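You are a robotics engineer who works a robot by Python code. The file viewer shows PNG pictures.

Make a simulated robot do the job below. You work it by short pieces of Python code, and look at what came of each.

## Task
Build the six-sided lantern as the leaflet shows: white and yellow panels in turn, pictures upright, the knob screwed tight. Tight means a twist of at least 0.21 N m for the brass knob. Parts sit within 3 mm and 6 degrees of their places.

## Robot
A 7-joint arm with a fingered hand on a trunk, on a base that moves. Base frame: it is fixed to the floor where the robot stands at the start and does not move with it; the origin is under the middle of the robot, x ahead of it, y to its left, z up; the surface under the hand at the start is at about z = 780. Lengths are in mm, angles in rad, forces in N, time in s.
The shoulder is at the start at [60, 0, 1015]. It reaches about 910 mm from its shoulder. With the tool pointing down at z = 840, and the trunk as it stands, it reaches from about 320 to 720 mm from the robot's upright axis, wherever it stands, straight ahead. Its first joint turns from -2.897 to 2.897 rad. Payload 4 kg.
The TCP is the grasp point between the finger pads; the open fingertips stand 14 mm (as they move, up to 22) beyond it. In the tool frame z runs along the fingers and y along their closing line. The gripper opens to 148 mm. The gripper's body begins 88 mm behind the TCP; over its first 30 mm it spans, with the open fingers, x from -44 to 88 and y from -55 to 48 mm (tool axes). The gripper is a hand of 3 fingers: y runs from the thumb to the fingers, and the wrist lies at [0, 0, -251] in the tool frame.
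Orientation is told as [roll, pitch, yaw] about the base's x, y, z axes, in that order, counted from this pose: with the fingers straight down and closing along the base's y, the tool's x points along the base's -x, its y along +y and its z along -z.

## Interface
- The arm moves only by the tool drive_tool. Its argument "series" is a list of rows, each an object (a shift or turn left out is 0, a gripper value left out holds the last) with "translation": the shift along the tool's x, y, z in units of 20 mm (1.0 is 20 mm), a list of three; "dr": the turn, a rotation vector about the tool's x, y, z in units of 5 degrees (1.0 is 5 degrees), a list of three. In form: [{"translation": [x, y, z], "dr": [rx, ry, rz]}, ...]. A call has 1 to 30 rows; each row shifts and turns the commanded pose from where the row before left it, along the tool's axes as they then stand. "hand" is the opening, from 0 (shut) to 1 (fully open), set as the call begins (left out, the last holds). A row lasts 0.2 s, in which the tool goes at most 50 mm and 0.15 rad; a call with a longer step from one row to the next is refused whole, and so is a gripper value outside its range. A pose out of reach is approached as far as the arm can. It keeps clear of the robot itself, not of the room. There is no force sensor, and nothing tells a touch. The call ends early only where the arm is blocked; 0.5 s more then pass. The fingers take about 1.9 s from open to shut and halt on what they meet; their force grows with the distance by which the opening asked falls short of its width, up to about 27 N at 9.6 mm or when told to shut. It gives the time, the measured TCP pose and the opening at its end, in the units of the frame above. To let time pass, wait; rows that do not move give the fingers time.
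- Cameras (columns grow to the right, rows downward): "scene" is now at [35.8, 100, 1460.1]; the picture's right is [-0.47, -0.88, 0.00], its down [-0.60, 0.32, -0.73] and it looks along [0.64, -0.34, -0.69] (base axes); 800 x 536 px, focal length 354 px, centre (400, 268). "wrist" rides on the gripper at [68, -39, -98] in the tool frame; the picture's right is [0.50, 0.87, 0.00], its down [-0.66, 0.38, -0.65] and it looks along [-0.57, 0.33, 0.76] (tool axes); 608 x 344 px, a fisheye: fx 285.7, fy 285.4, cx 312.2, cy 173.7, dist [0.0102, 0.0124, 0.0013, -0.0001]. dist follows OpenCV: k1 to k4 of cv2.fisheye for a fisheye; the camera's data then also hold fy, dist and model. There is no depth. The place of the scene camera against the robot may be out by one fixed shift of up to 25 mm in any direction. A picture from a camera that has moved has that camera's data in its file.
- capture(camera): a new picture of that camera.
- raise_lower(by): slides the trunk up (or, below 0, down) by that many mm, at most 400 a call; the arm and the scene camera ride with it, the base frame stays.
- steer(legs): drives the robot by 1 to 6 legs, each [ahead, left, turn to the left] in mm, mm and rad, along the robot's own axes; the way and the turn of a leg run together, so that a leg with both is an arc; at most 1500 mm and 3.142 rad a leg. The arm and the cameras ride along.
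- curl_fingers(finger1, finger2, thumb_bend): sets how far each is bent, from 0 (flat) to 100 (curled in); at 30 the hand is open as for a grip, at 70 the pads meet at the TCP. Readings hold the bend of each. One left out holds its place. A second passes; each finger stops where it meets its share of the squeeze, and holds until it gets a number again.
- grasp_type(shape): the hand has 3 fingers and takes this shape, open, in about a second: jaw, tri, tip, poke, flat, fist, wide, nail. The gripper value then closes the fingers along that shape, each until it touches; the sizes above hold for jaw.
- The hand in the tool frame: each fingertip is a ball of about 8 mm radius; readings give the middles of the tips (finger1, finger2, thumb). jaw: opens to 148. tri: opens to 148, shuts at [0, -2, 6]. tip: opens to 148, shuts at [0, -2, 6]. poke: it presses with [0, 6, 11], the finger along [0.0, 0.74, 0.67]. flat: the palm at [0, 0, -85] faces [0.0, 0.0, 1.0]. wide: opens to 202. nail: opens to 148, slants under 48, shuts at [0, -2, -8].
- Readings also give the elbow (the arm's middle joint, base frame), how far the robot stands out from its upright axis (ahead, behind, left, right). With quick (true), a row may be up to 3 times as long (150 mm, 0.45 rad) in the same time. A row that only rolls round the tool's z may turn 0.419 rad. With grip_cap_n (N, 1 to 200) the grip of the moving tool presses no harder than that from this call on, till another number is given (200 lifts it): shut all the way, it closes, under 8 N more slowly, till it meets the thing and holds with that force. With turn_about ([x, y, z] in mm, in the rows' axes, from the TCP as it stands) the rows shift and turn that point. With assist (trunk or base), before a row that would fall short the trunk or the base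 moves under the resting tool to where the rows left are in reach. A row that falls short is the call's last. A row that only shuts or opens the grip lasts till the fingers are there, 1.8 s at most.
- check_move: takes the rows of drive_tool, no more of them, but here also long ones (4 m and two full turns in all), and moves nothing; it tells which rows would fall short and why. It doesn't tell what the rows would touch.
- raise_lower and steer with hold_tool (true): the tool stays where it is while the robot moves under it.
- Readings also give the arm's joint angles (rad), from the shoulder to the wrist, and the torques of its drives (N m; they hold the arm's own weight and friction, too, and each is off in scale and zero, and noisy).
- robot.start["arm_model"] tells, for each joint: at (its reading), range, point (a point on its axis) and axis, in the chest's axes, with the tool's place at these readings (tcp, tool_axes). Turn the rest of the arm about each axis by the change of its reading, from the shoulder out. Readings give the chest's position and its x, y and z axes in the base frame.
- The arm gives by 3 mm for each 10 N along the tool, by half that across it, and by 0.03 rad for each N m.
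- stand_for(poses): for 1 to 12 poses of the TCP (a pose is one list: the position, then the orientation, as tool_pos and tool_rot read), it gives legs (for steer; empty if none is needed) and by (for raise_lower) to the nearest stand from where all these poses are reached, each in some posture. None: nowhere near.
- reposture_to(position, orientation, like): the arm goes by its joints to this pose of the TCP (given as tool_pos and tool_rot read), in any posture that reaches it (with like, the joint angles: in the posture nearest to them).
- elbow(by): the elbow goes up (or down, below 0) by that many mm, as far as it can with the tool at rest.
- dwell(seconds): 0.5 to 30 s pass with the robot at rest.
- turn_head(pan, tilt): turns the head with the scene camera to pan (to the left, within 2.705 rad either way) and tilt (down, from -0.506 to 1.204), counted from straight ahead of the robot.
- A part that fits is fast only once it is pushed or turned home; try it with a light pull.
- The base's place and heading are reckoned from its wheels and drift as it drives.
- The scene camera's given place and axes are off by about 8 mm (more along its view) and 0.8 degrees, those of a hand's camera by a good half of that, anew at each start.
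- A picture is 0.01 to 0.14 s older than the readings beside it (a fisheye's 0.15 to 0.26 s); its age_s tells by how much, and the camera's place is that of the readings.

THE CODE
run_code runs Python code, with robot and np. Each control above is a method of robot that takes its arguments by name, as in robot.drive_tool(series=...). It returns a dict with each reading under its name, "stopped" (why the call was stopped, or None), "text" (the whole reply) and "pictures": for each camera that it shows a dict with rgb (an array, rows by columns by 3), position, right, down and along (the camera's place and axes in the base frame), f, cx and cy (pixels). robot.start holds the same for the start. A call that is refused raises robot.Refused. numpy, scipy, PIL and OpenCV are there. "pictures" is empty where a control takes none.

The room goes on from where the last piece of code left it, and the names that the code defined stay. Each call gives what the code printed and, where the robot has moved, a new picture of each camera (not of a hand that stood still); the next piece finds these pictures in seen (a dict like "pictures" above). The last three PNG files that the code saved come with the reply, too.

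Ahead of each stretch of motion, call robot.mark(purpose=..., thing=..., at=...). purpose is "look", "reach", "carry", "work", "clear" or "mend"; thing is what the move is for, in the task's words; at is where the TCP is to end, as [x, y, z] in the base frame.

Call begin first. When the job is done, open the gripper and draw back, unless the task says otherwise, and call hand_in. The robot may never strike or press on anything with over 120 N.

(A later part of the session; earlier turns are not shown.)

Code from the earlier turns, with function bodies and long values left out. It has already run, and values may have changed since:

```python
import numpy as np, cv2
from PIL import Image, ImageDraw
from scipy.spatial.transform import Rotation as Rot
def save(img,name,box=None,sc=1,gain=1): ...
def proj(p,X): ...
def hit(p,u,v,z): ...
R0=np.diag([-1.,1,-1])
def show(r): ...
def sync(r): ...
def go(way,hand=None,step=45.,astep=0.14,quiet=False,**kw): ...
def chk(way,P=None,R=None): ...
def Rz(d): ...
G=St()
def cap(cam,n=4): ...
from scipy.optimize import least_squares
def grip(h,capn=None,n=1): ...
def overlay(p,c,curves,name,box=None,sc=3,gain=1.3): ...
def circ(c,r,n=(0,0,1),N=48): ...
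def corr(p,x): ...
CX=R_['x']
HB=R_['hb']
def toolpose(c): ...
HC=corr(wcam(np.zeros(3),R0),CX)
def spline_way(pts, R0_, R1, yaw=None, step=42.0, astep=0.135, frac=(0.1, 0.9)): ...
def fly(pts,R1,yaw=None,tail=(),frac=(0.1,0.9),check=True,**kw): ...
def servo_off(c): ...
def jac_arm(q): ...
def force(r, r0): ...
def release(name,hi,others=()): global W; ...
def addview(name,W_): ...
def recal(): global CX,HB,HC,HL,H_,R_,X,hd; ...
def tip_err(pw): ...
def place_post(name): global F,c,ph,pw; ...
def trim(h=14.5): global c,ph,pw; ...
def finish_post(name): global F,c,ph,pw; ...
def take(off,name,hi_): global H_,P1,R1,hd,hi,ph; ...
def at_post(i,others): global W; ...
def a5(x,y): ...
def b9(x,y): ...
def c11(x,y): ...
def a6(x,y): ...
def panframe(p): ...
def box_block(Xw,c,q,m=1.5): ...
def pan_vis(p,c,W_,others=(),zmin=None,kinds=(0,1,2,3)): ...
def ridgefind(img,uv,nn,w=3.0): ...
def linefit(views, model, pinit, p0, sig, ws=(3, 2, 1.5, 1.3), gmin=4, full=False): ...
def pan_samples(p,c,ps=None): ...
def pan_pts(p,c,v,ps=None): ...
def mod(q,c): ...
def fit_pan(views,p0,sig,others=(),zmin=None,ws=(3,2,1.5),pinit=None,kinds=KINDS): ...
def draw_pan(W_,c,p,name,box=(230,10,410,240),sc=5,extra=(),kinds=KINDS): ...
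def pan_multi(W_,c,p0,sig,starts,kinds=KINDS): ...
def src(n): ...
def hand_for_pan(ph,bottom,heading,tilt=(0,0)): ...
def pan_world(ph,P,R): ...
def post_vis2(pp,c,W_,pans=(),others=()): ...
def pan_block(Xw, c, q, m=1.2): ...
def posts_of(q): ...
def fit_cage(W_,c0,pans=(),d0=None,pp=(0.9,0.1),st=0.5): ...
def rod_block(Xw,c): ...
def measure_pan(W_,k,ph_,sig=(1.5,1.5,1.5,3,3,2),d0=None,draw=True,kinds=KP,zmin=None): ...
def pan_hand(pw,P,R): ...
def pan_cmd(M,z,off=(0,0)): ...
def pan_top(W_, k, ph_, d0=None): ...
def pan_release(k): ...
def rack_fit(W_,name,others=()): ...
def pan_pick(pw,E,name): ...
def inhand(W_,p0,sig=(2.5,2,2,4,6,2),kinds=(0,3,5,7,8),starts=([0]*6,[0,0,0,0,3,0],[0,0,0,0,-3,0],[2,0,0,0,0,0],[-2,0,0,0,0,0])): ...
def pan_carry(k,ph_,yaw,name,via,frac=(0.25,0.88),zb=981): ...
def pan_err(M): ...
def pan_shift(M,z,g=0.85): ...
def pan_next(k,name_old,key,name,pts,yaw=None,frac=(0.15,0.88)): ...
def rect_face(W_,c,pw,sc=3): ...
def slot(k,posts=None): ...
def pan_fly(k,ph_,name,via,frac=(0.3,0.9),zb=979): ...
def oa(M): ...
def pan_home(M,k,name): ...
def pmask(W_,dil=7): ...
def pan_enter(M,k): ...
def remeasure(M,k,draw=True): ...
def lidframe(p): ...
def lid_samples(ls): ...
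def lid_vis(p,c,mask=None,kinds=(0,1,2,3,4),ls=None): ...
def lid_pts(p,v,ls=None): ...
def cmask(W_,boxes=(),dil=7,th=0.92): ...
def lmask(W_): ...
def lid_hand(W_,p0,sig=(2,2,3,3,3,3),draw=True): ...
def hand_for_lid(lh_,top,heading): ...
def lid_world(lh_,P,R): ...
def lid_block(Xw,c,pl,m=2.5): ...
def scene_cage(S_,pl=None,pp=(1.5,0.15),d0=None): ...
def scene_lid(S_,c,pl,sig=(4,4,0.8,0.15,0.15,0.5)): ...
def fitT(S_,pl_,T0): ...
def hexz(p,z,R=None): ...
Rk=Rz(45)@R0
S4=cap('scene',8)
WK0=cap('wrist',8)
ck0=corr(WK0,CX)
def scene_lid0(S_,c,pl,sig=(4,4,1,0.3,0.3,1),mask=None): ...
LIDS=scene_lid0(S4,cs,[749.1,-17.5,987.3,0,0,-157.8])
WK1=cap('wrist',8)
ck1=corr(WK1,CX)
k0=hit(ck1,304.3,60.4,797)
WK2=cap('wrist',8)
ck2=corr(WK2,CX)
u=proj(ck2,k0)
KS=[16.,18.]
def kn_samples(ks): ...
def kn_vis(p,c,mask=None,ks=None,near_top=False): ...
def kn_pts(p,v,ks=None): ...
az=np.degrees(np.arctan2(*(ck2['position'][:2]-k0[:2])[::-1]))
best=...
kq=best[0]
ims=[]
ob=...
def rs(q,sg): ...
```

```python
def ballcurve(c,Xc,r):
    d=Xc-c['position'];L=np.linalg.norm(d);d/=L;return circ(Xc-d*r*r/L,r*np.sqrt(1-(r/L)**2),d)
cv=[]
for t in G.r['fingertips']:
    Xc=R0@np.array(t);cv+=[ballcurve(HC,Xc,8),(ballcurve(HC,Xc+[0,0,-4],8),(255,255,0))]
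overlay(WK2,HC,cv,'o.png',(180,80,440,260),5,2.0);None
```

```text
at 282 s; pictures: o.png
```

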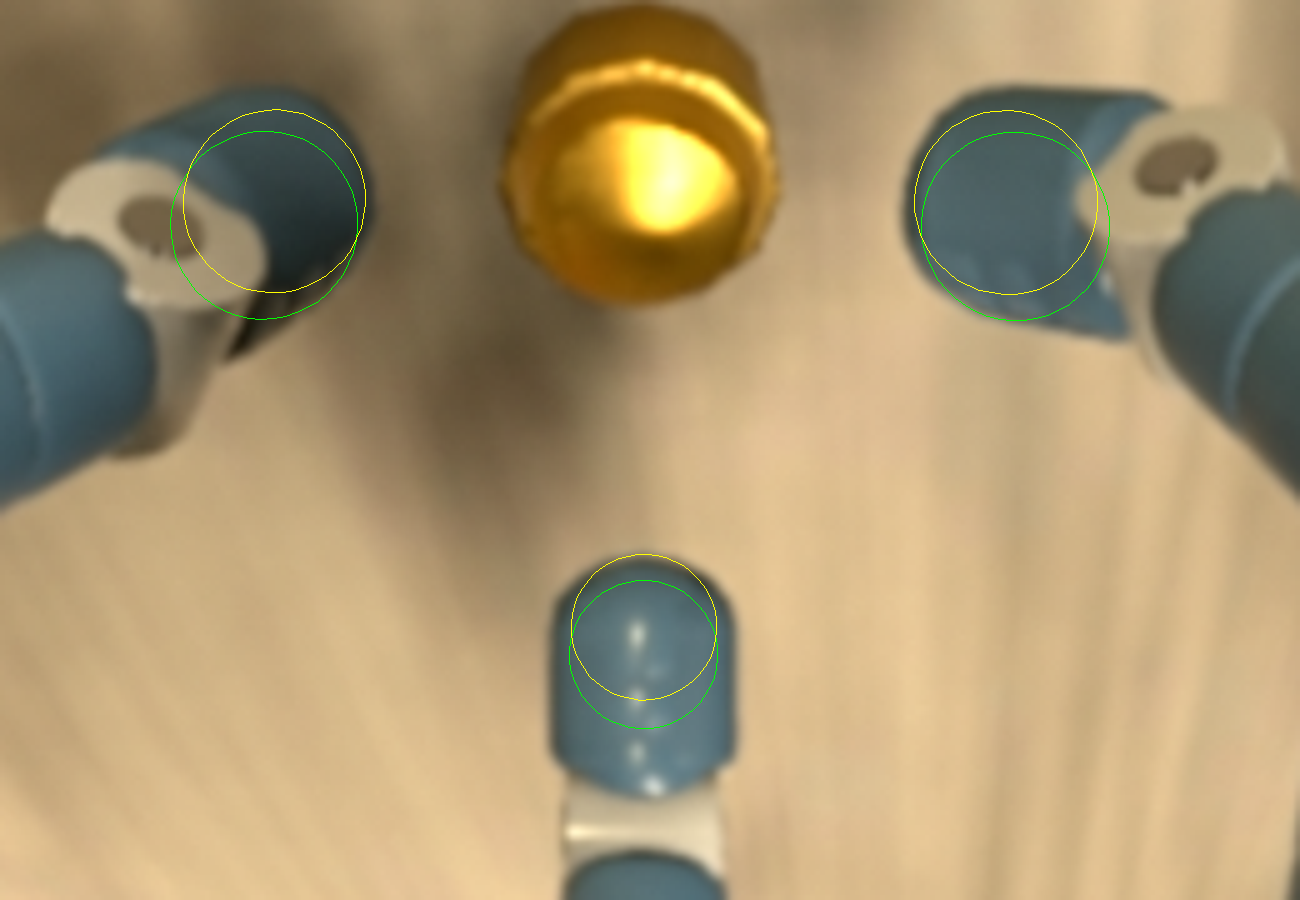

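```python
KS=[16.1,16.6];Rk2=Rz(58.7)@R0
T=np.array([459.35+0.5,-280.1-0.1,794.8])
robot.mark(purpose='reach',thing='brass knob',at=[float(a) for a in T])
r0=G.r
r=go([(T+[0,0,15],Rk2),(T,Rk2,8)],step=15);print(force(r,r0))
r=grip(0.0,15)
Wg=cap('wrist',4);save(Wg['rgb'],'w.png',(230,90,390,230),6,1.8)
```

```text
t 282.7 pos [459.7, -281.4, 795.8] rot [ 0.2  0.3 58.6] w 54.6 stop None
  q [0.782, 1.169, 0.937, 2.4, -1.749, 0.857, -1.038] tau [-0.22, -12.08, 4.93, 0.55, -0.03, 0.01, 0.02] elbow [421.0, -520.5, 1263.8]
  tips [[31.6, 18.7, 5.7], [-31.2, 18.3, 6.3], [0.0, -36.4, 5.8]] bend [55.0, 55.0, 55.0] base [113.9, -316.7, 0.01] chest [114.3, -319.1, 1152.5]
  err [-0.15 -1.2   1.  ] [-0.13  0.34 -0.09]
[ 1.58  0.92 -3.48]
t 284.2 pos [459.6, -281.6, 795.7] rot [ 0.2  0.3 58.6] w 25.3 stop None
  q [0.782, 1.169, 0.937, 2.4, -1.751, 0.857, -1.037] tau [-0.48, -11.37, 4.93, 0.07, -0.01, 0.01, 0.02] elbow [421.0, -520.5, 1263.8]
  tips [[17.6, 10.5, 6.1], [-18.9, 10.6, 6.4], [-0.2, -20.3, 6.2]] bend [64.0, 62.0, 63.0] base [113.9, -316.7, 0.01] chest [114.4, -319.1, 1152.4]
at 284 s; pictures: scene, wrist, w.png
```

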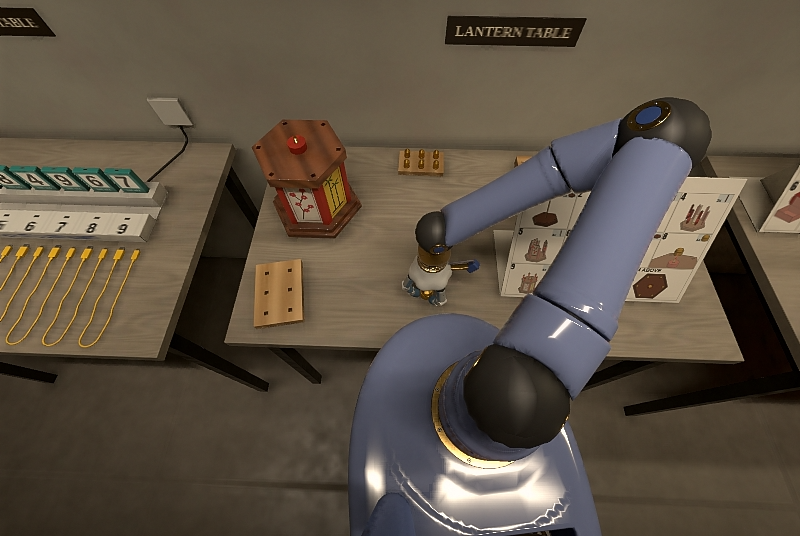

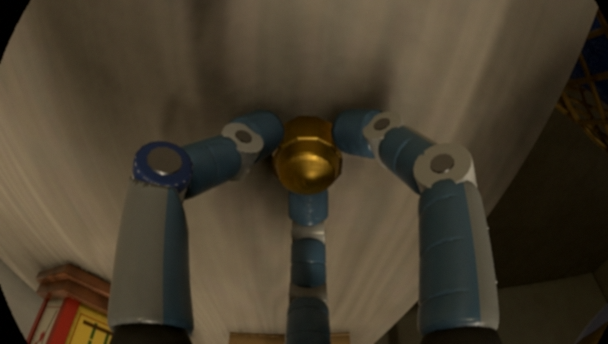

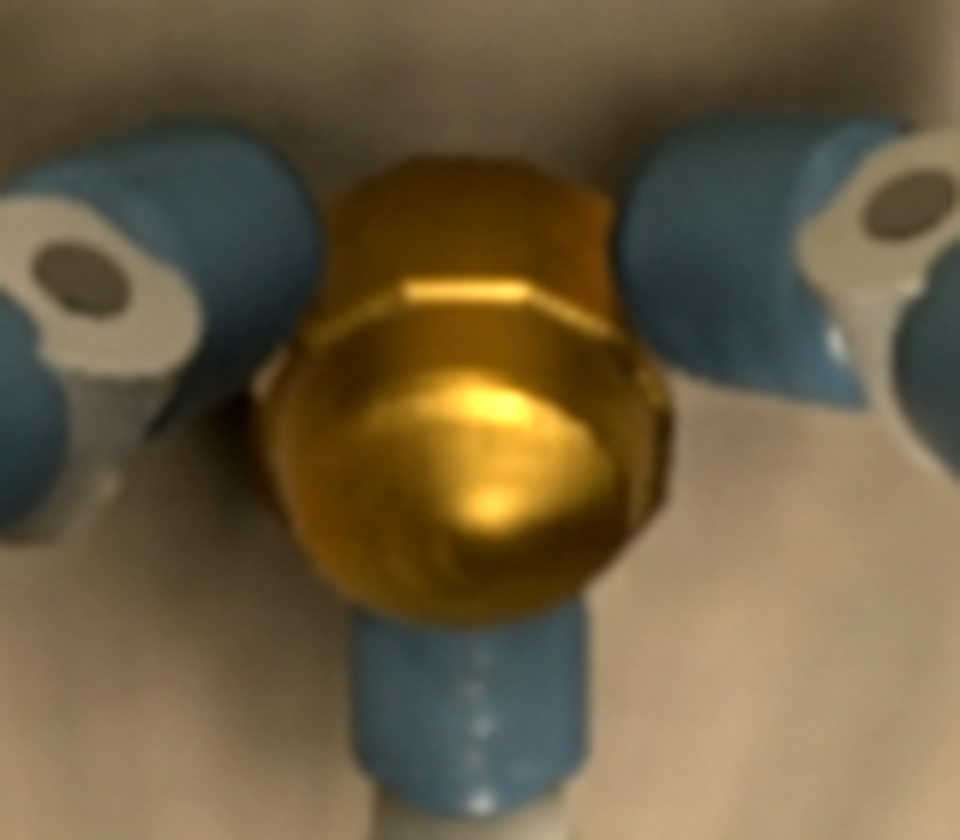

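```python
robot.mark(purpose='carry',thing='brass knob',at=[749.,-17.7,1035.])
P=G.P.copy();Rk3=Rz(95)@R0
way=[(P+[0,0,4],G.R),(P+[0,0,16],G.R)]+spline_way([P+[0,0,16],(465,-277,900),(485,-235,1030),(497,-190,1068)],G.R,Rk3,None,frac=(0.05,0.95))
print(chk(way)[:200])
r=go(way,astep=0.149)
Wg=cap('wrist',4);save(Wg['rgb'],'w.png',(230,90,390,230),5,1.8)
if r['gripper_width']>22 and not r['stopped']:
    r=robot.steer(legs=[[190,0,0]]);sync(r);show(r)
    S5=cap('scene',8);S5['stand']=4;W5=cap('wrist',6);W5['stand']=4
```

```text
every row is in reach
fingertips at the last pose, as now bent (base frame): [[488.0, -210.0, 1064.0], [484.0, -173.0, 1064.0], [516.0, -189.0, 1064.0]]
t 286.7 pos [497.9, -191.9, 1068.8] rot [-0.2  0.  95. ] w 25.4 stop None
  q [0.867, 0.846, 1.716, 2.133, -0.878, 1.304, -1.998] tau [0.02, -8.5, 5.95, -4.01, 0.07, -0.09, -0.06] elbow [364.6, -482.4, 1381.5]
  tips [[16.6, 10.3, 5.8], [-18.9, 10.6, 6.4], [-0.2, -19.2, 6.6]] bend [64.0, 62.0, 63.0] base [113.9, -316.8, 0.01] chest [114.4, -318.0, 1154.7]
  err [ 0.9 -1.9  0.8] [ 0.01 -0.17 -0.  ]
t 288.8 pos [686.5, -190.0, 1068.4] rot [-0.2 -0.1 95.4] w 25.3 stop None
  q [0.866, 0.846, 1.714, 2.135, -0.88, 1.302, -1.998] tau [-0.21, -8.98, 5.79, -4.29, 0.02, -0.02, -0.01] elbow [551.3, -483.8, 1383.3]
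  tips [[16.6, 10.3, 5.8], [-18.9, 10.6, 6.4], [-0.2, -19.2, 6.6]] bend [64.0, 62.0, 63.0] base [300.8, -319.3, 0.01] chest [302.2, -318.4, 1153.9]
at 289 s; pictures: scene, wrist, w.png
```

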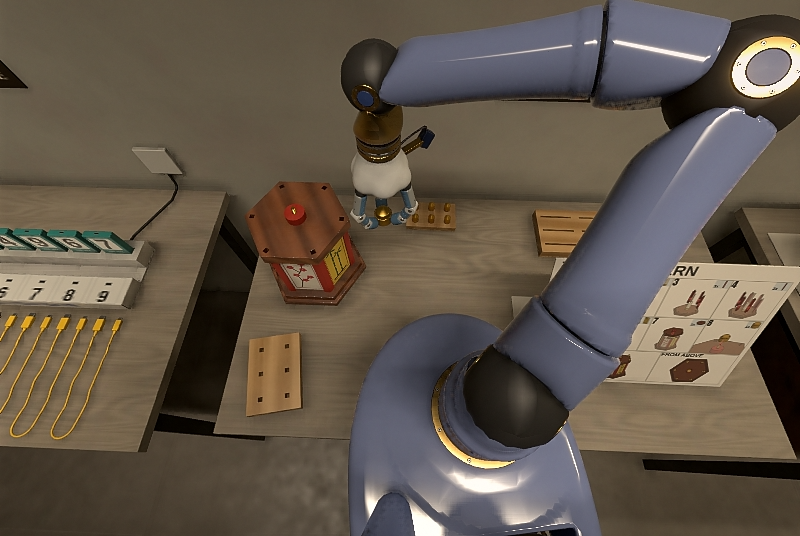

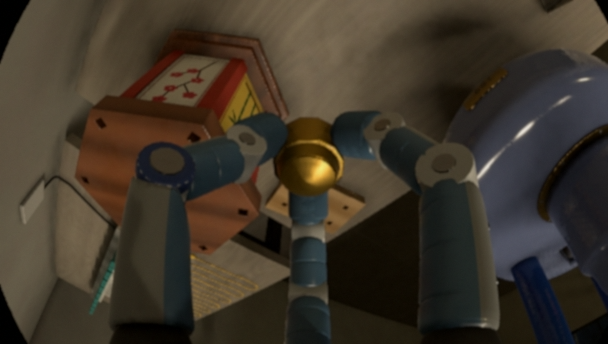

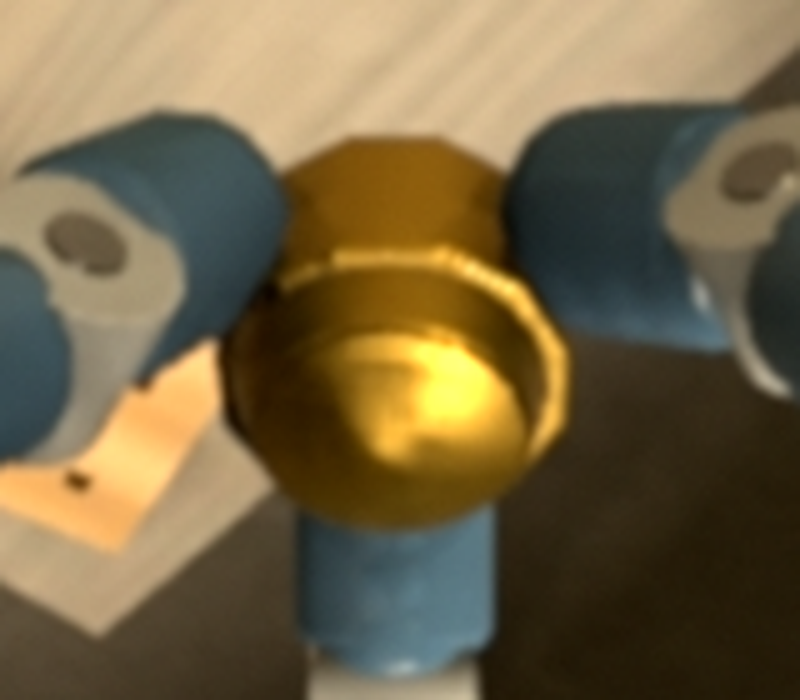

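```python
a4=scene_lid0(S4,corr(S4,CX),LIDS,(4,4,1,0.3,0.3,1));c5=corr(S5,CX)
best=None
for d in ([0,0],[3,0],[-3,0],[0,3],[0,-3]):
    a5=scene_lid0(S5,c5,a4+np.r_[d,0,0,0,0],(6,6,1,0.3,0.3,1))
print('shift',(a5-a4).round(2))
def lid_wrist(W_,p0,sig=(4,4,2,0.25,0.25,1),extra=(),ws=((6,4,3),(2,1.5,1.3)),kinds=(0,2,3),draw=True,box=None):
    c=corr(W_,CX);m=cmask(W_,[(105,138,205,344),(195,105,420,185),(385,105,505,344),(268,112,348,200),(286,190,332,344)]+list(extra),th=0.97);p=np.array(p0,float)
    for w in ws:
        c['v']=lid_vis(p,c,m,kinds);p,sd,e,n=linefit([(W_['rgb'],c)],lambda q,c:lid_pts(q,c['v']),p,p0,sig,w)
    print('wrist lid',p.round(2),sd.round(2),e,n)
    if draw: overlay(W_,c,[[a] for a in lid_pts(p,c['v'])[0]],'o.png',box or (40,0,570,300),2.4,1.4)
    return p,c
LID0=np.array([HB[0],HB[1],987.3,0,0,-157.85]);LID=LID0+(a5-a4)*[1,1,0,0,0,1]
pw_,cw=lid_wrist(W5,LID,kinds=(0,1,2))
ims=[]
for W_ in (Wg,W5):
    c=dict(HC);p0=np.array([0,0,-18.,0,0,15.]);m=np.zeros((344,608),bool);m[100:152,200:289]=1;m[100:160,331:420]=1;p=p0.copy()
    for w in ((4,3,2),(1.5,1.3)):
        c['v']=kn_vis(p,c,m);p,sd,e,n=linefit([(W_['rgb'],c)],lambda q,c:kn_pts(q,c['v']),p,p0,[2,2,1,1.5,1.5,4],w)
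    print('knob',p.round(2),sd.round(2),e,n);ims.append(np.array(overlay(W_,c,[[a] for a in kn_pts(p,kn_vis(p,c,None,None,True))[0]],None,(265,105,355,205),7,1.7)))
Image.fromarray(np.hstack(ims)).save('k.png');kh=p
```

```text
scene lid [ 749.74  -16.82  987.23   -0.14   -0.13 -157.81] [0.4  0.18 0.55 0.13 0.13 0.1 ] 0.12 0.95
scene lid [ 749.82  -16.21  986.91   -0.19   -0.01 -157.5 ] [0.41 0.18 0.56 0.14 0.13 0.1 ] 0.13 0.92
scene lid [ 749.84  -16.21  986.89   -0.19   -0.01 -157.5 ] [0.41 0.18 0.56 0.14 0.13 0.1 ] 0.13 0.92
scene lid [ 749.8   -16.22  986.93   -0.2    -0.01 -157.5 ] [0.41 0.18 0.56 0.14 0.13 0.1 ] 0.13 0.92
scene lid [ 749.83  -16.21  986.9    -0.19   -0.01 -157.5 ] [0.41 0.18 0.56 0.14 0.13 0.1 ] 0.13 0.92
scene lid [ 749.81  -16.22  986.92   -0.19   -0.01 -157.5 ] [0.41 0.18 0.56 0.14 0.13 0.1 ] 0.13 0.92
shift [ 0.07  0.6  -0.31 -0.06  0.12  0.31]
wrist lid [ 749.31  -16.67  987.03   -0.     -0.12 -157.57] [0.08 0.17 0.15 0.1  0.08 0.1 ] 0.17 0.92
knob [  0.73   1.18 -17.79   0.65   0.08  14.86] [0.27 0.22 0.31 1.11 1.3  1.73] 0.2 0.8
knob [  1.58   0.91 -19.17  -1.2   -0.37  15.89] [0.3  0.27 0.36 1.19 1.34 1.73] 0.14 0.8
at 289 s; pictures: o.png, k.png
```

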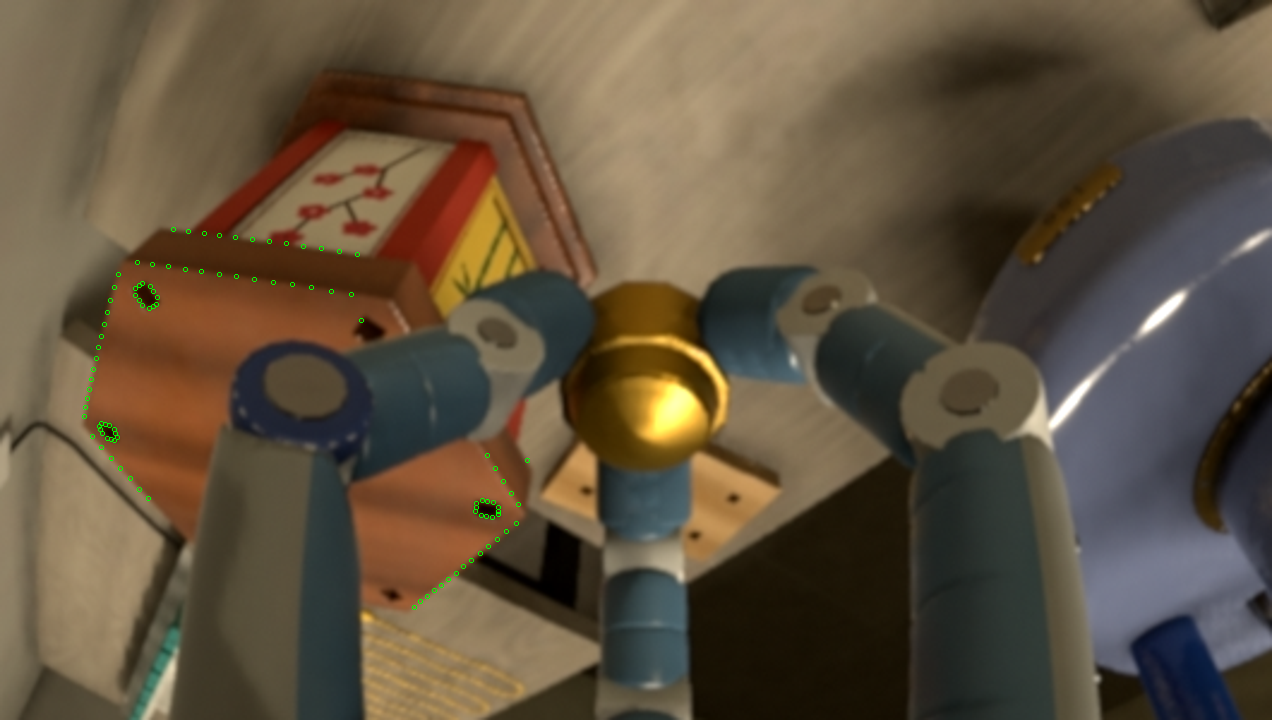

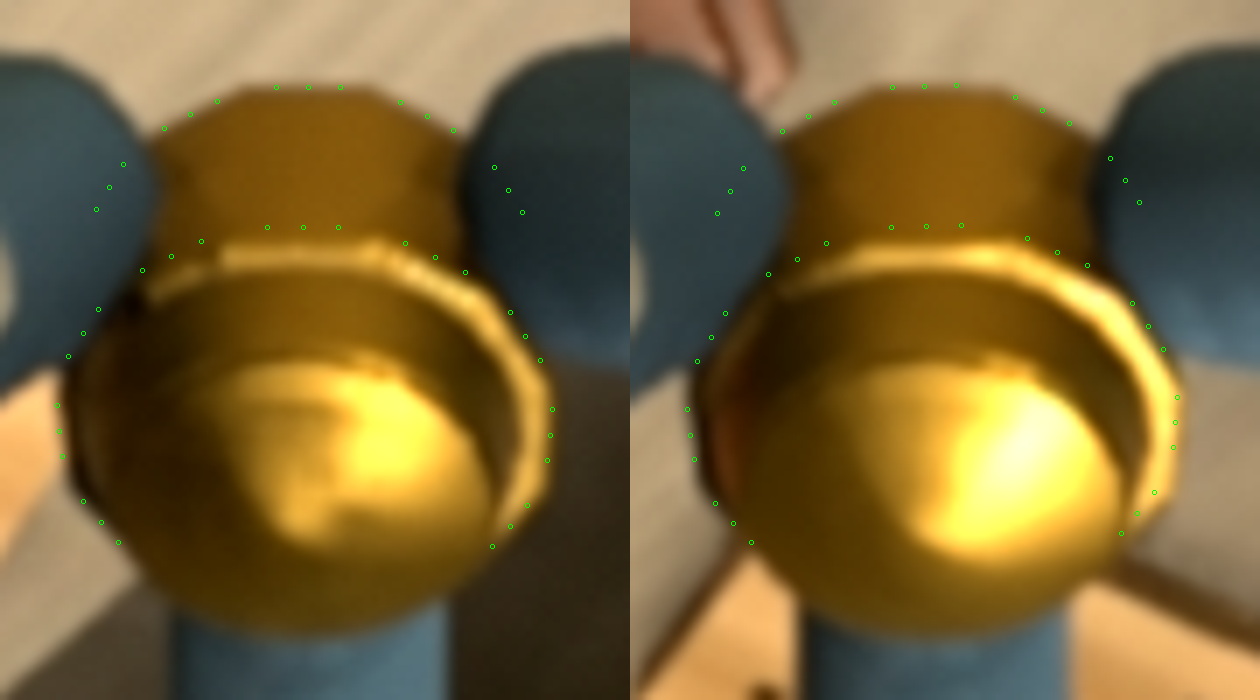

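```python
print([l for l in G.r['text'].split('\n') if 'allow' in l])
LID=np.array([749.3,-16.8,987.2,0,0,-157.55]);kh=np.array([1.1,1.05,-18.3,0,0,15.])
def hand_for_knob(kh_,bottom,yaw):
    Q=Rz(yaw);return np.array(bottom)-Q@kh_[:3],Q@R0
Ph,Rh=hand_for_knob(kh,[LID[0],LID[1],1027],150);print(Ph)
r=fly([(730,-70,1070),Ph+[0,0,20]],Rh,tail=[(Ph+[0,0,9],Rh),(Ph,Rh)],frac=(0.0,0.95))
print([l for l in G.r['text'].split('\n') if 'allow' in l])
W1=cap('wrist',6);W1['stand']=4;S1=cap('scene',6)
pw_,cw=lid_wrist(W1,LID,kinds=(0,2,3,5),extra=[])
save(S1['rgb'],'s.png',(240,150,350,270),8,1.3)
```

```text
[]
[ 750.78  -16.44 1045.3 ]
t 291.2 pos [750.9, -16.8, 1044.5] rot [  0.    0.  149.9] w 24.3 stop None
  q [0.175, 1.087, 1.487, 1.613, -1.089, 1.478, -2.782] tau [0.12, -14.02, 7.24, -3.29, -0.05, -0.12, -0.07] elbow [667.6, -329.1, 1309.4]
  tips [[17.5, 11.3, 5.2], [-18.9, 10.6, 6.4], [-0.2, -19.2, 6.6]] bend [64.0, 62.0, 64.0] base [300.4, -319.3, 0.01] chest [301.7, -318.3, 1153.9]
  err [ 0.12 -0.36 -0.8 ] [-0.   -0.   -0.06]
["joints allow a turn about the tool's z of: [6.283, -0.349]"]
wrist lid [ 749.29  -17.12  986.73    0.01   -0.16 -157.61] [0.07 0.08 0.1  0.11 0.08 0.07] 0.27 0.79
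at 291 s; pictures: scene, wrist, o.png, s.png
```

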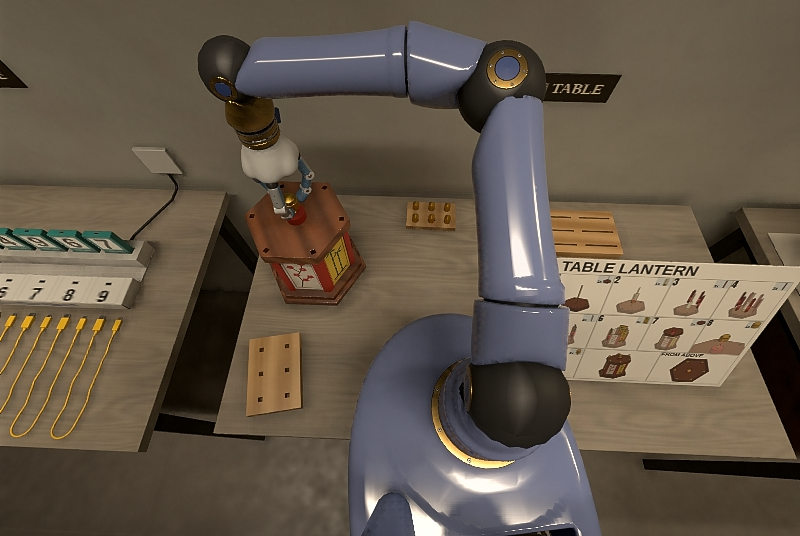

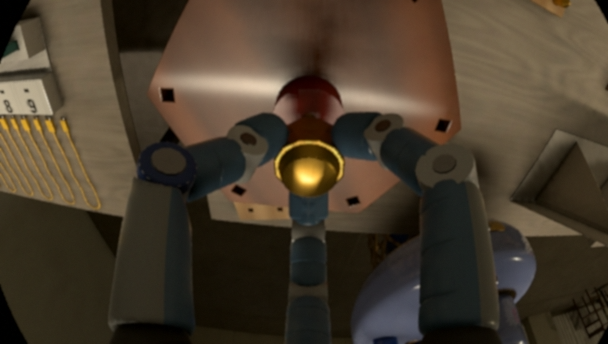

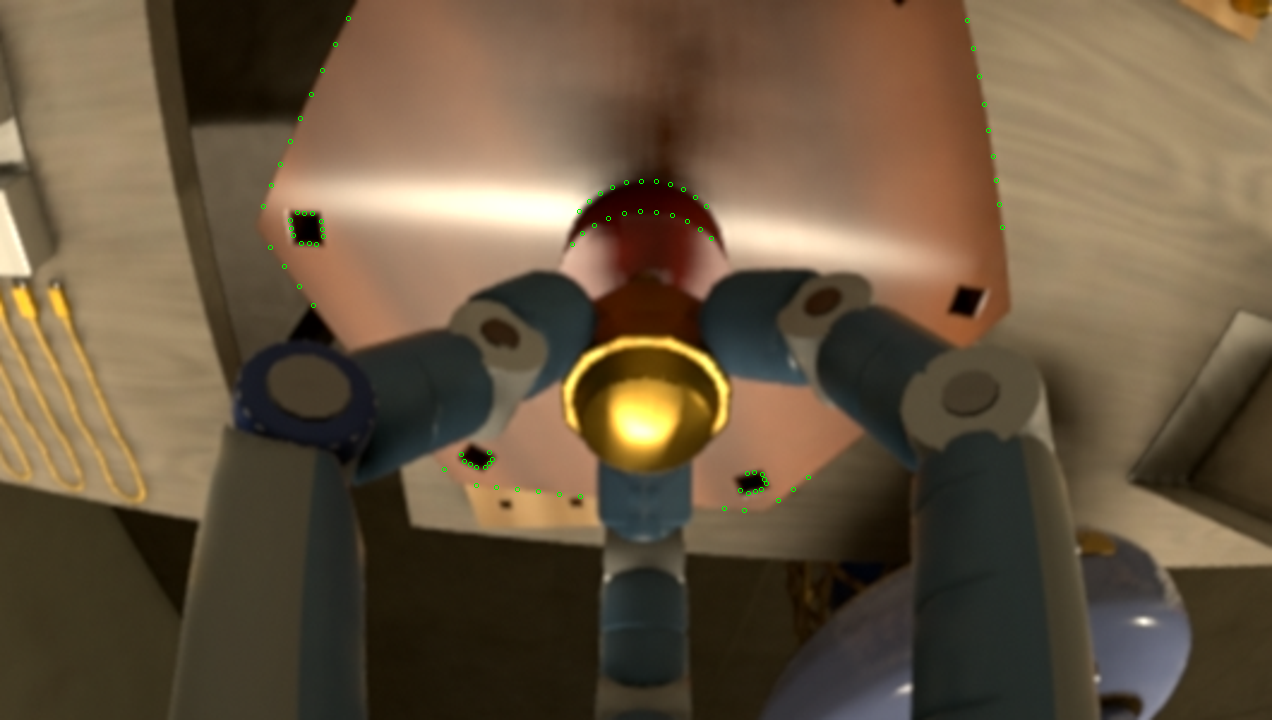

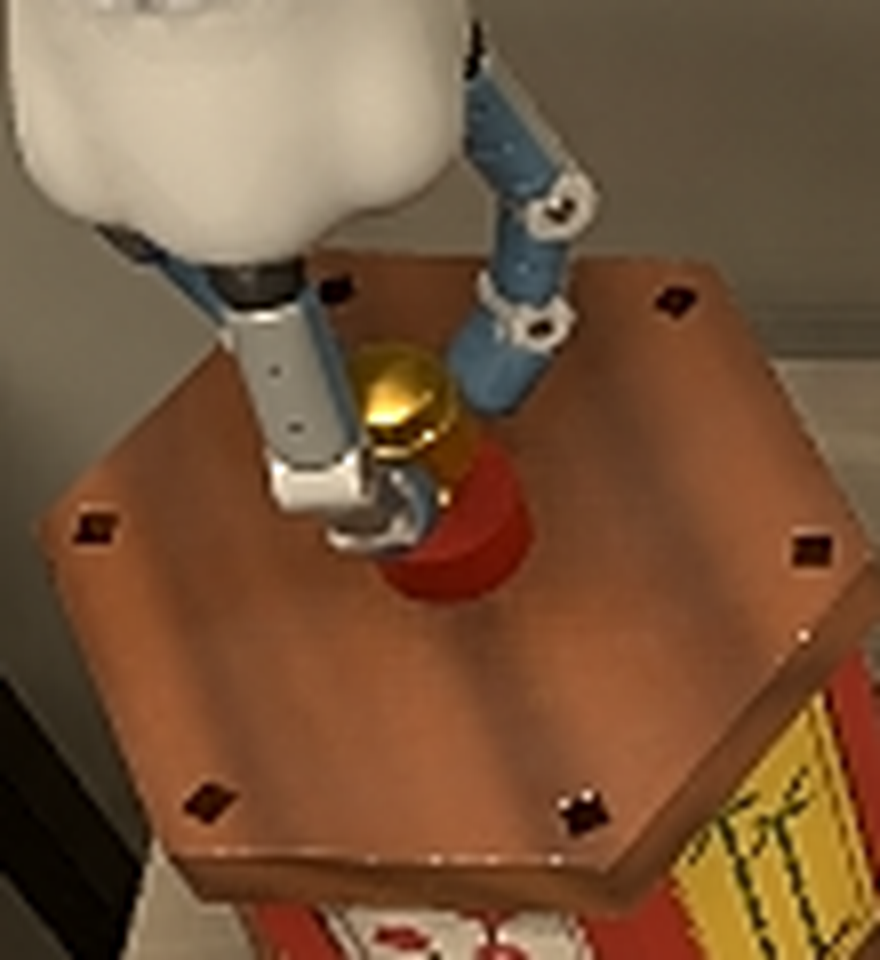

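```python
def knob_hand(W_,p0,sig=(2,2,0.5,1,1,4),draw=True):
    c=dict(HC);m=np.zeros((344,608),bool);m[100:152,200:289]=1;m[100:160,331:420]=1;p=np.array(p0,float)
    for w in ((3,2),(1.5,1.3)):
        c['v']=kn_vis(p,c,m);p,sd,e,n=linefit([(W_['rgb'],c)],lambda q,c:kn_pts(q,c['v']),p,p0,sig,w)
    print('knob in hand',p.round(2),sd.round(2),e,n)
    if draw: overlay(W_,c,[[a] for a in kn_pts(p,kn_vis(p,c,None,None,True))[0]],'k.png',(265,70,355,205),7,1.9)
    return p
KS=[16.1,17.3]
k1=knob_hand(W1,kh);Pt,Rt=toolpose(cw);kw=lid_world(k1,Pt,Rt);print('knob world',kw.round(2),'off',(kw[:3]-pw_[:3]).round(2))
print('with prior in-hand',(lid_world(kh,Pt,Rt)[:3]-pw_[:3]).round(2))
```

```text
knob in hand [  1.33   1.91 -18.92  -0.47  -0.42  13.58] [0.24 0.2  0.33 0.85 0.95 1.79] 0.2 0.62
knob world [ 748.04  -17.95 1026.22    0.58    0.14  163.51] off [-1.25 -0.83 39.49]
with prior in-hand [-0.62 -0.19 40.1 ]
at 291 s; pictures: k.png
```

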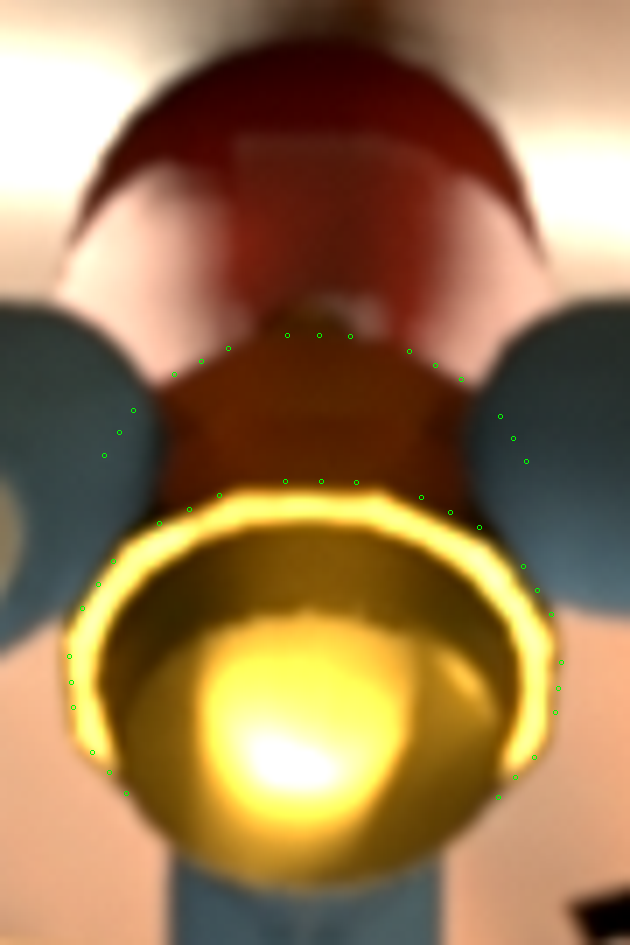

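```python
c=dict(HC);m=np.zeros((344,608),bool);m[100:146,200:289]=1;m[100:150,331:420]=1
for H0 in (17,18):
    p0=np.r_[kh,16.1,H0];p=p0.copy();p[0]+=0.4
    for w in ((2,1.6),(1.3,1.2)):
        c['v']=kn_vis(p[:6],c,m,p[6:],True);p,sd,e,n=linefit([(W1['rgb'],c)],lambda q,c:kn_pts(q[:6],c['v'],q[6:]),p,p0,[2,2,0.7,1.5,1.5,4,0.15,1],w)
    print(p.round(2),sd.round(2),e,n,(lid_world(p[:6],Pt,Rt)[:3]-pw_[:3]).round(2))
overlay(W1,c,[[a] for a in kn_pts(p[:6],c['v'],p[6:])[0]],'k.png',(265,100,355,205),7,1.5);k1=p[:6].copy();KS=list(p[6:])
```

```text
[  1.01   1.92 -19.22   0.41   1.45  14.02  15.75  18.05] [0.38 0.25 0.6  0.51 0.61 1.3  0.11 0.35] 0.17 0.8 [-0.98 -0.99 39.19]
[  1.07   1.94 -19.32   0.49   1.21  13.88  15.74  18.21] [0.38 0.25 0.6  0.5  0.61 1.27 0.1  0.35] 0.13 0.8 [-1.04 -0.98 39.09]
at 291 s; pictures: k.png
```

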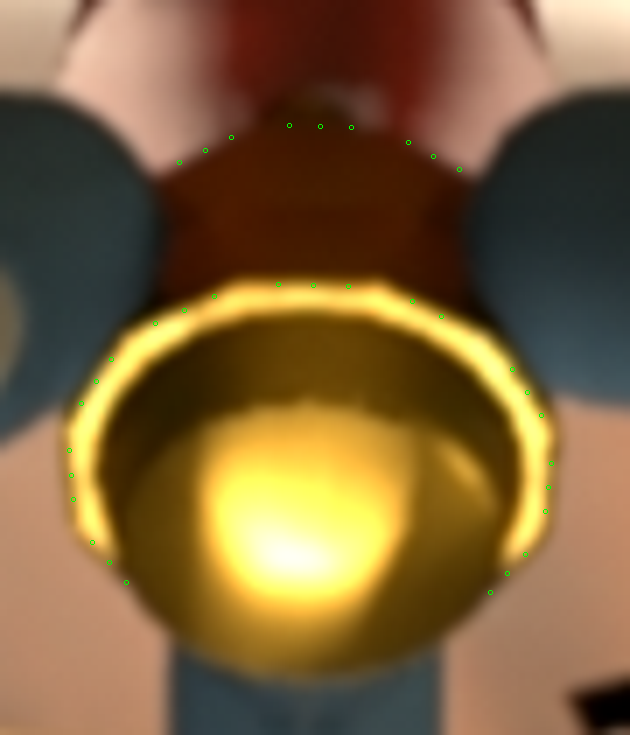

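```python
r0=G.r;P=G.P+[0.7,0.7,0]
r=go([(P+[0,0,-4],G.R),(P+[0,0,-10],G.R)],step=3);print('force',force(r,r0))
def knob_state(draw=True):
    W_=cap('wrist',5);pw_,cw=lid_wrist(W_,LID,kinds=(0,2,5),ws=((3,2),(1.5,1.3)),draw=False)
    c=dict(HC);m=np.zeros((344,608),bool);m[100:148,200:289]=1;m[100:155,331:420]=1;p0=np.array(k1,float);p=p0.copy()
    for w in ((3,2),(1.4,1.2)):
        c['v']=kn_vis(p,c,m,None,False);p,sd,e,n=linefit([(W_['rgb'],c)],lambda q,c:kn_pts(q,c['v']),p,p0,[0.6,0.6,2,1,1,5],w)
    Pt,Rt=toolpose(cw);kw=lid_world(p,Pt,Rt);print('knob in hand',p.round(2),e,n,'| off lid axis',(kw[:2]-pw_[:2]).round(2),'gap to hub %.2f'%(kw[2]-pw_[2]-18.05),'| TCP over lid %.2f'%(Pt[2]-pw_[2]),'TCP off',(Pt[:2]-pw_[:2]).round(2))
    if draw: overlay(W_,c,[[a] for a in kn_pts(p,kn_vis(p,c,None,None,True))[0]],'k.png',(255,80,365,205),6,1.7)
    return p,pw_,W_,cw
k2,pw_,W2,cw=knob_state()
```

```text
t 292.3 pos [751.0, -15.4, 1035.9] rot [  0.    0.  149.9] w 24.8 stop None
  q [0.171, 1.098, 1.473, 1.621, -1.101, 1.461, -2.779] tau [-0.15, -14.49, 7.58, -2.79, 0.05, -0.1, 0.01] elbow [668.6, -330.2, 1303.5]
  tips [[17.5, 11.3, 5.2], [-18.9, 10.6, 6.4], [-0.2, -19.2, 6.6]] bend [64.0, 62.0, 64.0] base [300.4, -319.3, 0.01] chest [301.7, -318.3, 1153.9]
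  err [-0.48  0.34  0.6 ] [-0.   -0.   -0.06]
force [ 2.2   1.24 -1.74]
wrist lid [ 748.07  -16.54  987.49   -0.13   -0.18 -157.48] [0.08 0.09 0.1  0.12 0.08 0.07] 0.22 0.79
knob in hand [  1.45   2.14 -20.7    0.51   1.38  15.55] 0.16 0.71 | off lid axis [-0.48 -0.3 ] gap to hub 10.44 | TCP over lid 49.19 TCP off [1.84 0.83]
at 292 s; pictures: scene, wrist, k.png
```

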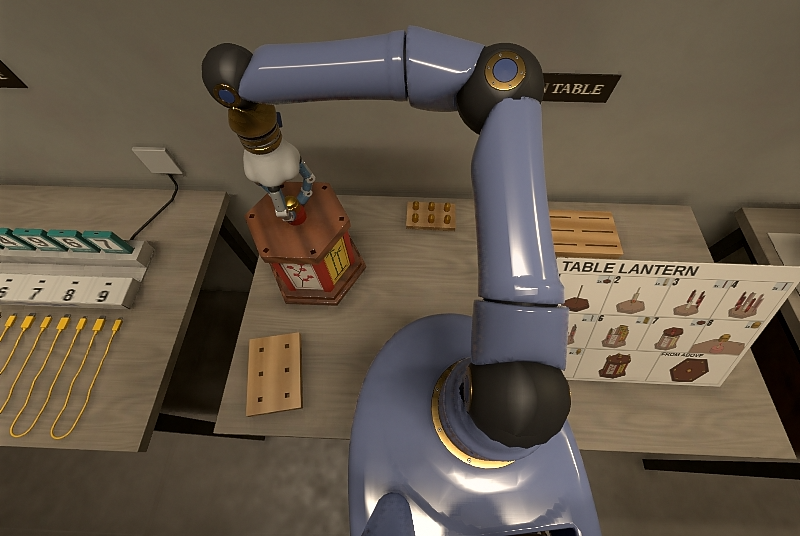

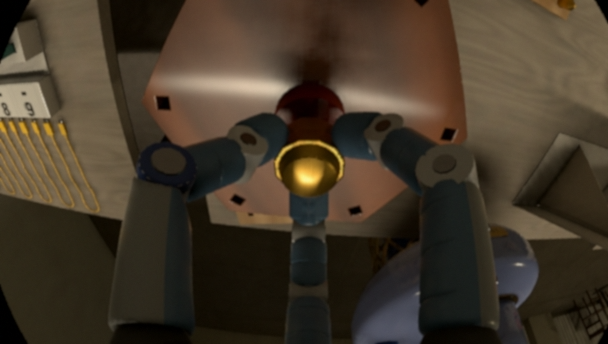

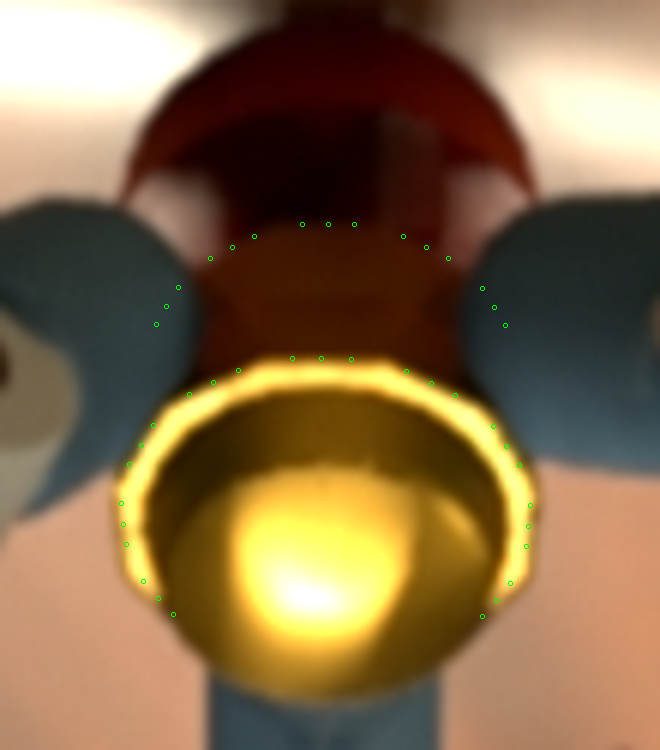

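```python
r0=G.r
for i in range(3):
    r=go([(G.P+[0,0,-3],G.R)],quiet=True);f=force(r,r0);print(r['tool_pos'],G.P.round(1),'force',f.round(1),r['joint torques'])
    if f[2]>3.5: break
k2,pw_,W2,cw=knob_state()
```

```text
[751.1, -15.7, 1033.3] [ 751.5  -15.7 1032.3] force [-1.5 -1.6  1.7] [-0.37, -14.09, 7.31, -3.08, -0.02, -0.09, -0.03]
[751.4, -16.7, 1030.9] [ 751.5  -15.7 1029.3] force [-1.7 -1.8  0.6] [-0.25, -14.37, 7.82, -3.33, -0.03, -0.27, -0.05]
[752.3, -16.6, 1028.8] [ 751.5  -15.7 1026.3] force [-1.8 -2.6  8.3] [-0.72, -11.98, 5.34, -2.25, -0.03, -0.15, 0.01]
wrist lid [ 748.97  -16.88  987.2    -0.1    -0.15 -157.53] [0.07 0.09 0.09 0.11 0.07 0.06] 0.23 0.82
knob in hand [  1.21   2.25 -20.37   0.13   1.2   15.04] 0.15 0.71 | off lid axis [-0.33 -0.57] gap to hub 3.06 | TCP over lid 41.47 TCP off [1.85 0.74]
at 294 s; pictures: scene, wrist, k.png
```

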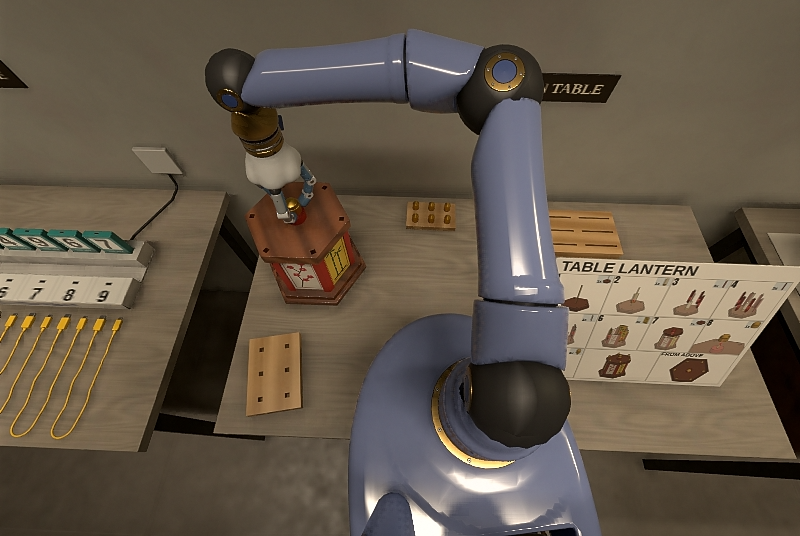

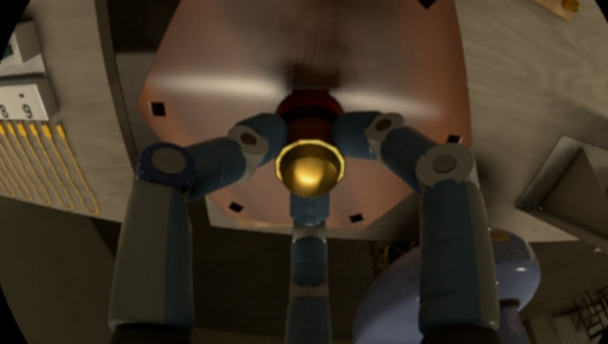

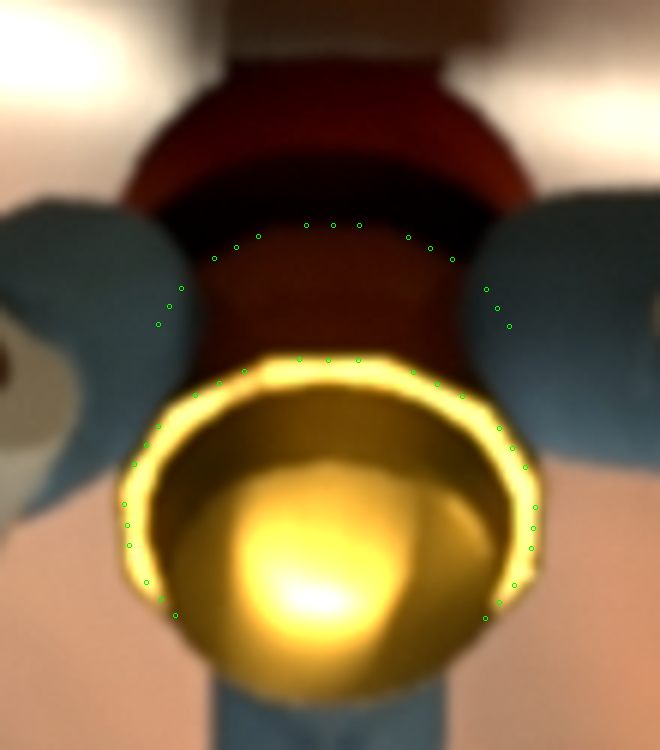

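```python
robot.mark(purpose='work',thing='brass knob',at=[749.,-17.,1025.])
rfree=r0
AX=G.P[:2]+np.array([-2.0,-1.0])
def screw(deg,dz,astep=0.149):
    n=int(np.ceil(abs(np.radians(deg))/(astep-0.002)));way=[];P=G.P.copy();R=G.R.copy();a=np.r_[AX,P[2]]
    for i in range(1,n+1):
        Q=Rz(-deg*i/n);way.append((a+Q@(P-a)+[0,0,dz*i/n],Q@R))
    r=go(way,astep=astep,quiet=True)
    print('yaw %.1f'%np.degrees(r['tool_rot'][2]),'pos',r['tool_pos'],'cmd',G.P.round(1),'j7',r['joint angles'][6],'tau7',r['joint torques'][6],'F',force(r,rfree).round(1),'w',r['gripper_width'],r['stopped'])
    return r
r=screw(110,0.2)
k2,pw_,W2,cw=knob_state()
```

```text
yaw 40.0 pos [749.5, -18.9, 1028.6] cmd [ 749.7  -19.  1026.5] j7 -0.986 tau7 0.01 F [-3.  -0.9  9.1] w 24.4 None
wrist lid [ 749.14  -16.46  988.09   -0.37    0.34 -158.45] [0.1  0.08 0.12 0.11 0.13 0.14] 0.29 0.37
knob in hand [  0.16   1.17 -17.32  -0.28   0.29  14.85] 0.29 0.71 | off lid axis [-0.18 -1.25] gap to hub 5.36 | TCP over lid 40.72 TCP off [ 0.38 -2.27]
at 297 s; pictures: scene, wrist, k.png
```

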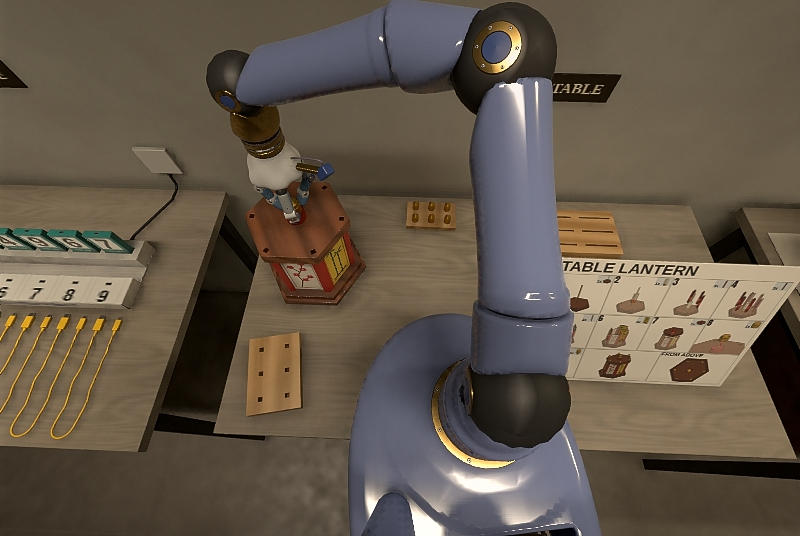

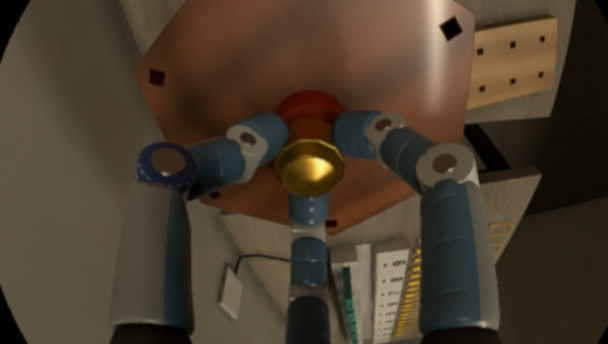

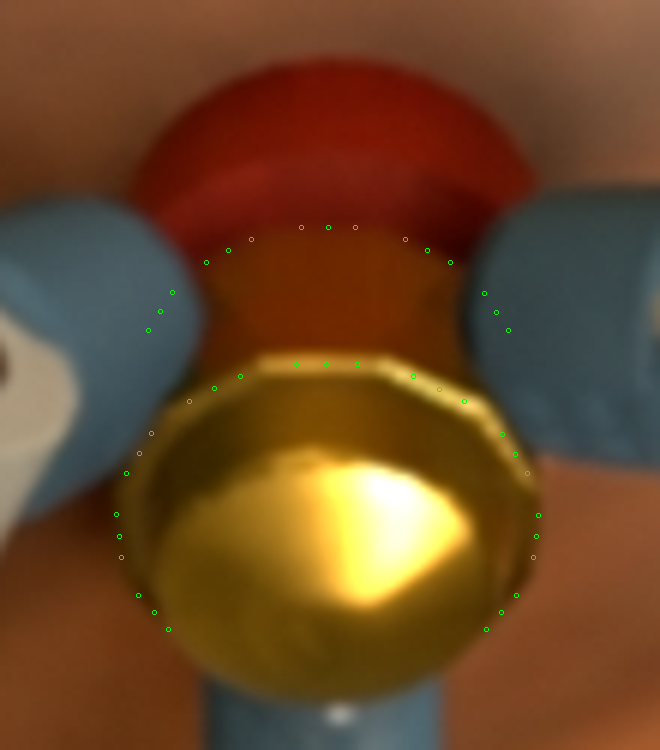

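```python
def lantern_scene(ref=None):
    S_=cap('scene',6);c=corr(S_,CX);m=np.zeros((536,800),bool);Pt=np.array(G.r['tool_pos']);yy,xx=np.ogrid[:536,:800]
    for dz,rad in ((0,45),(30,55),(60,58),(100,62),(130,62)):
        u=proj(c,Pt+[0,0,dz]);rp=rad*c['f']/np.linalg.norm(Pt+[0,0,dz]-c['position']);m|=np.hypot(xx-u[0],yy-u[1])<rp
    m|=cmask(S_,dil=5,th=1.0)
    return scene_lid0(S_,c,a5 if ref is None else ref,(6,6,0.5,0.2,0.2,4),m),S_
aa,S_=lantern_scene();print((aa-a5).round(2))
W_=cap('wrist',3);pw_,cw=lid_wrist(W_,LID,sig=(4,4,2,.25,.25,3),kinds=(0,2,5))
```

```text
scene lid [ 749.9   -16.04  986.86   -0.21   -0.11 -157.55] [0.3  0.15 0.4  0.13 0.14 0.11] 0.12 0.94
[ 0.09  0.18 -0.06 -0.02 -0.1  -0.05]
wrist lid [ 749.11  -16.51  987.99   -0.13    0.14 -160.51] [0.09 0.06 0.08 0.07 0.11 0.06] 0.19 0.83
at 297 s; pictures: o.png
```

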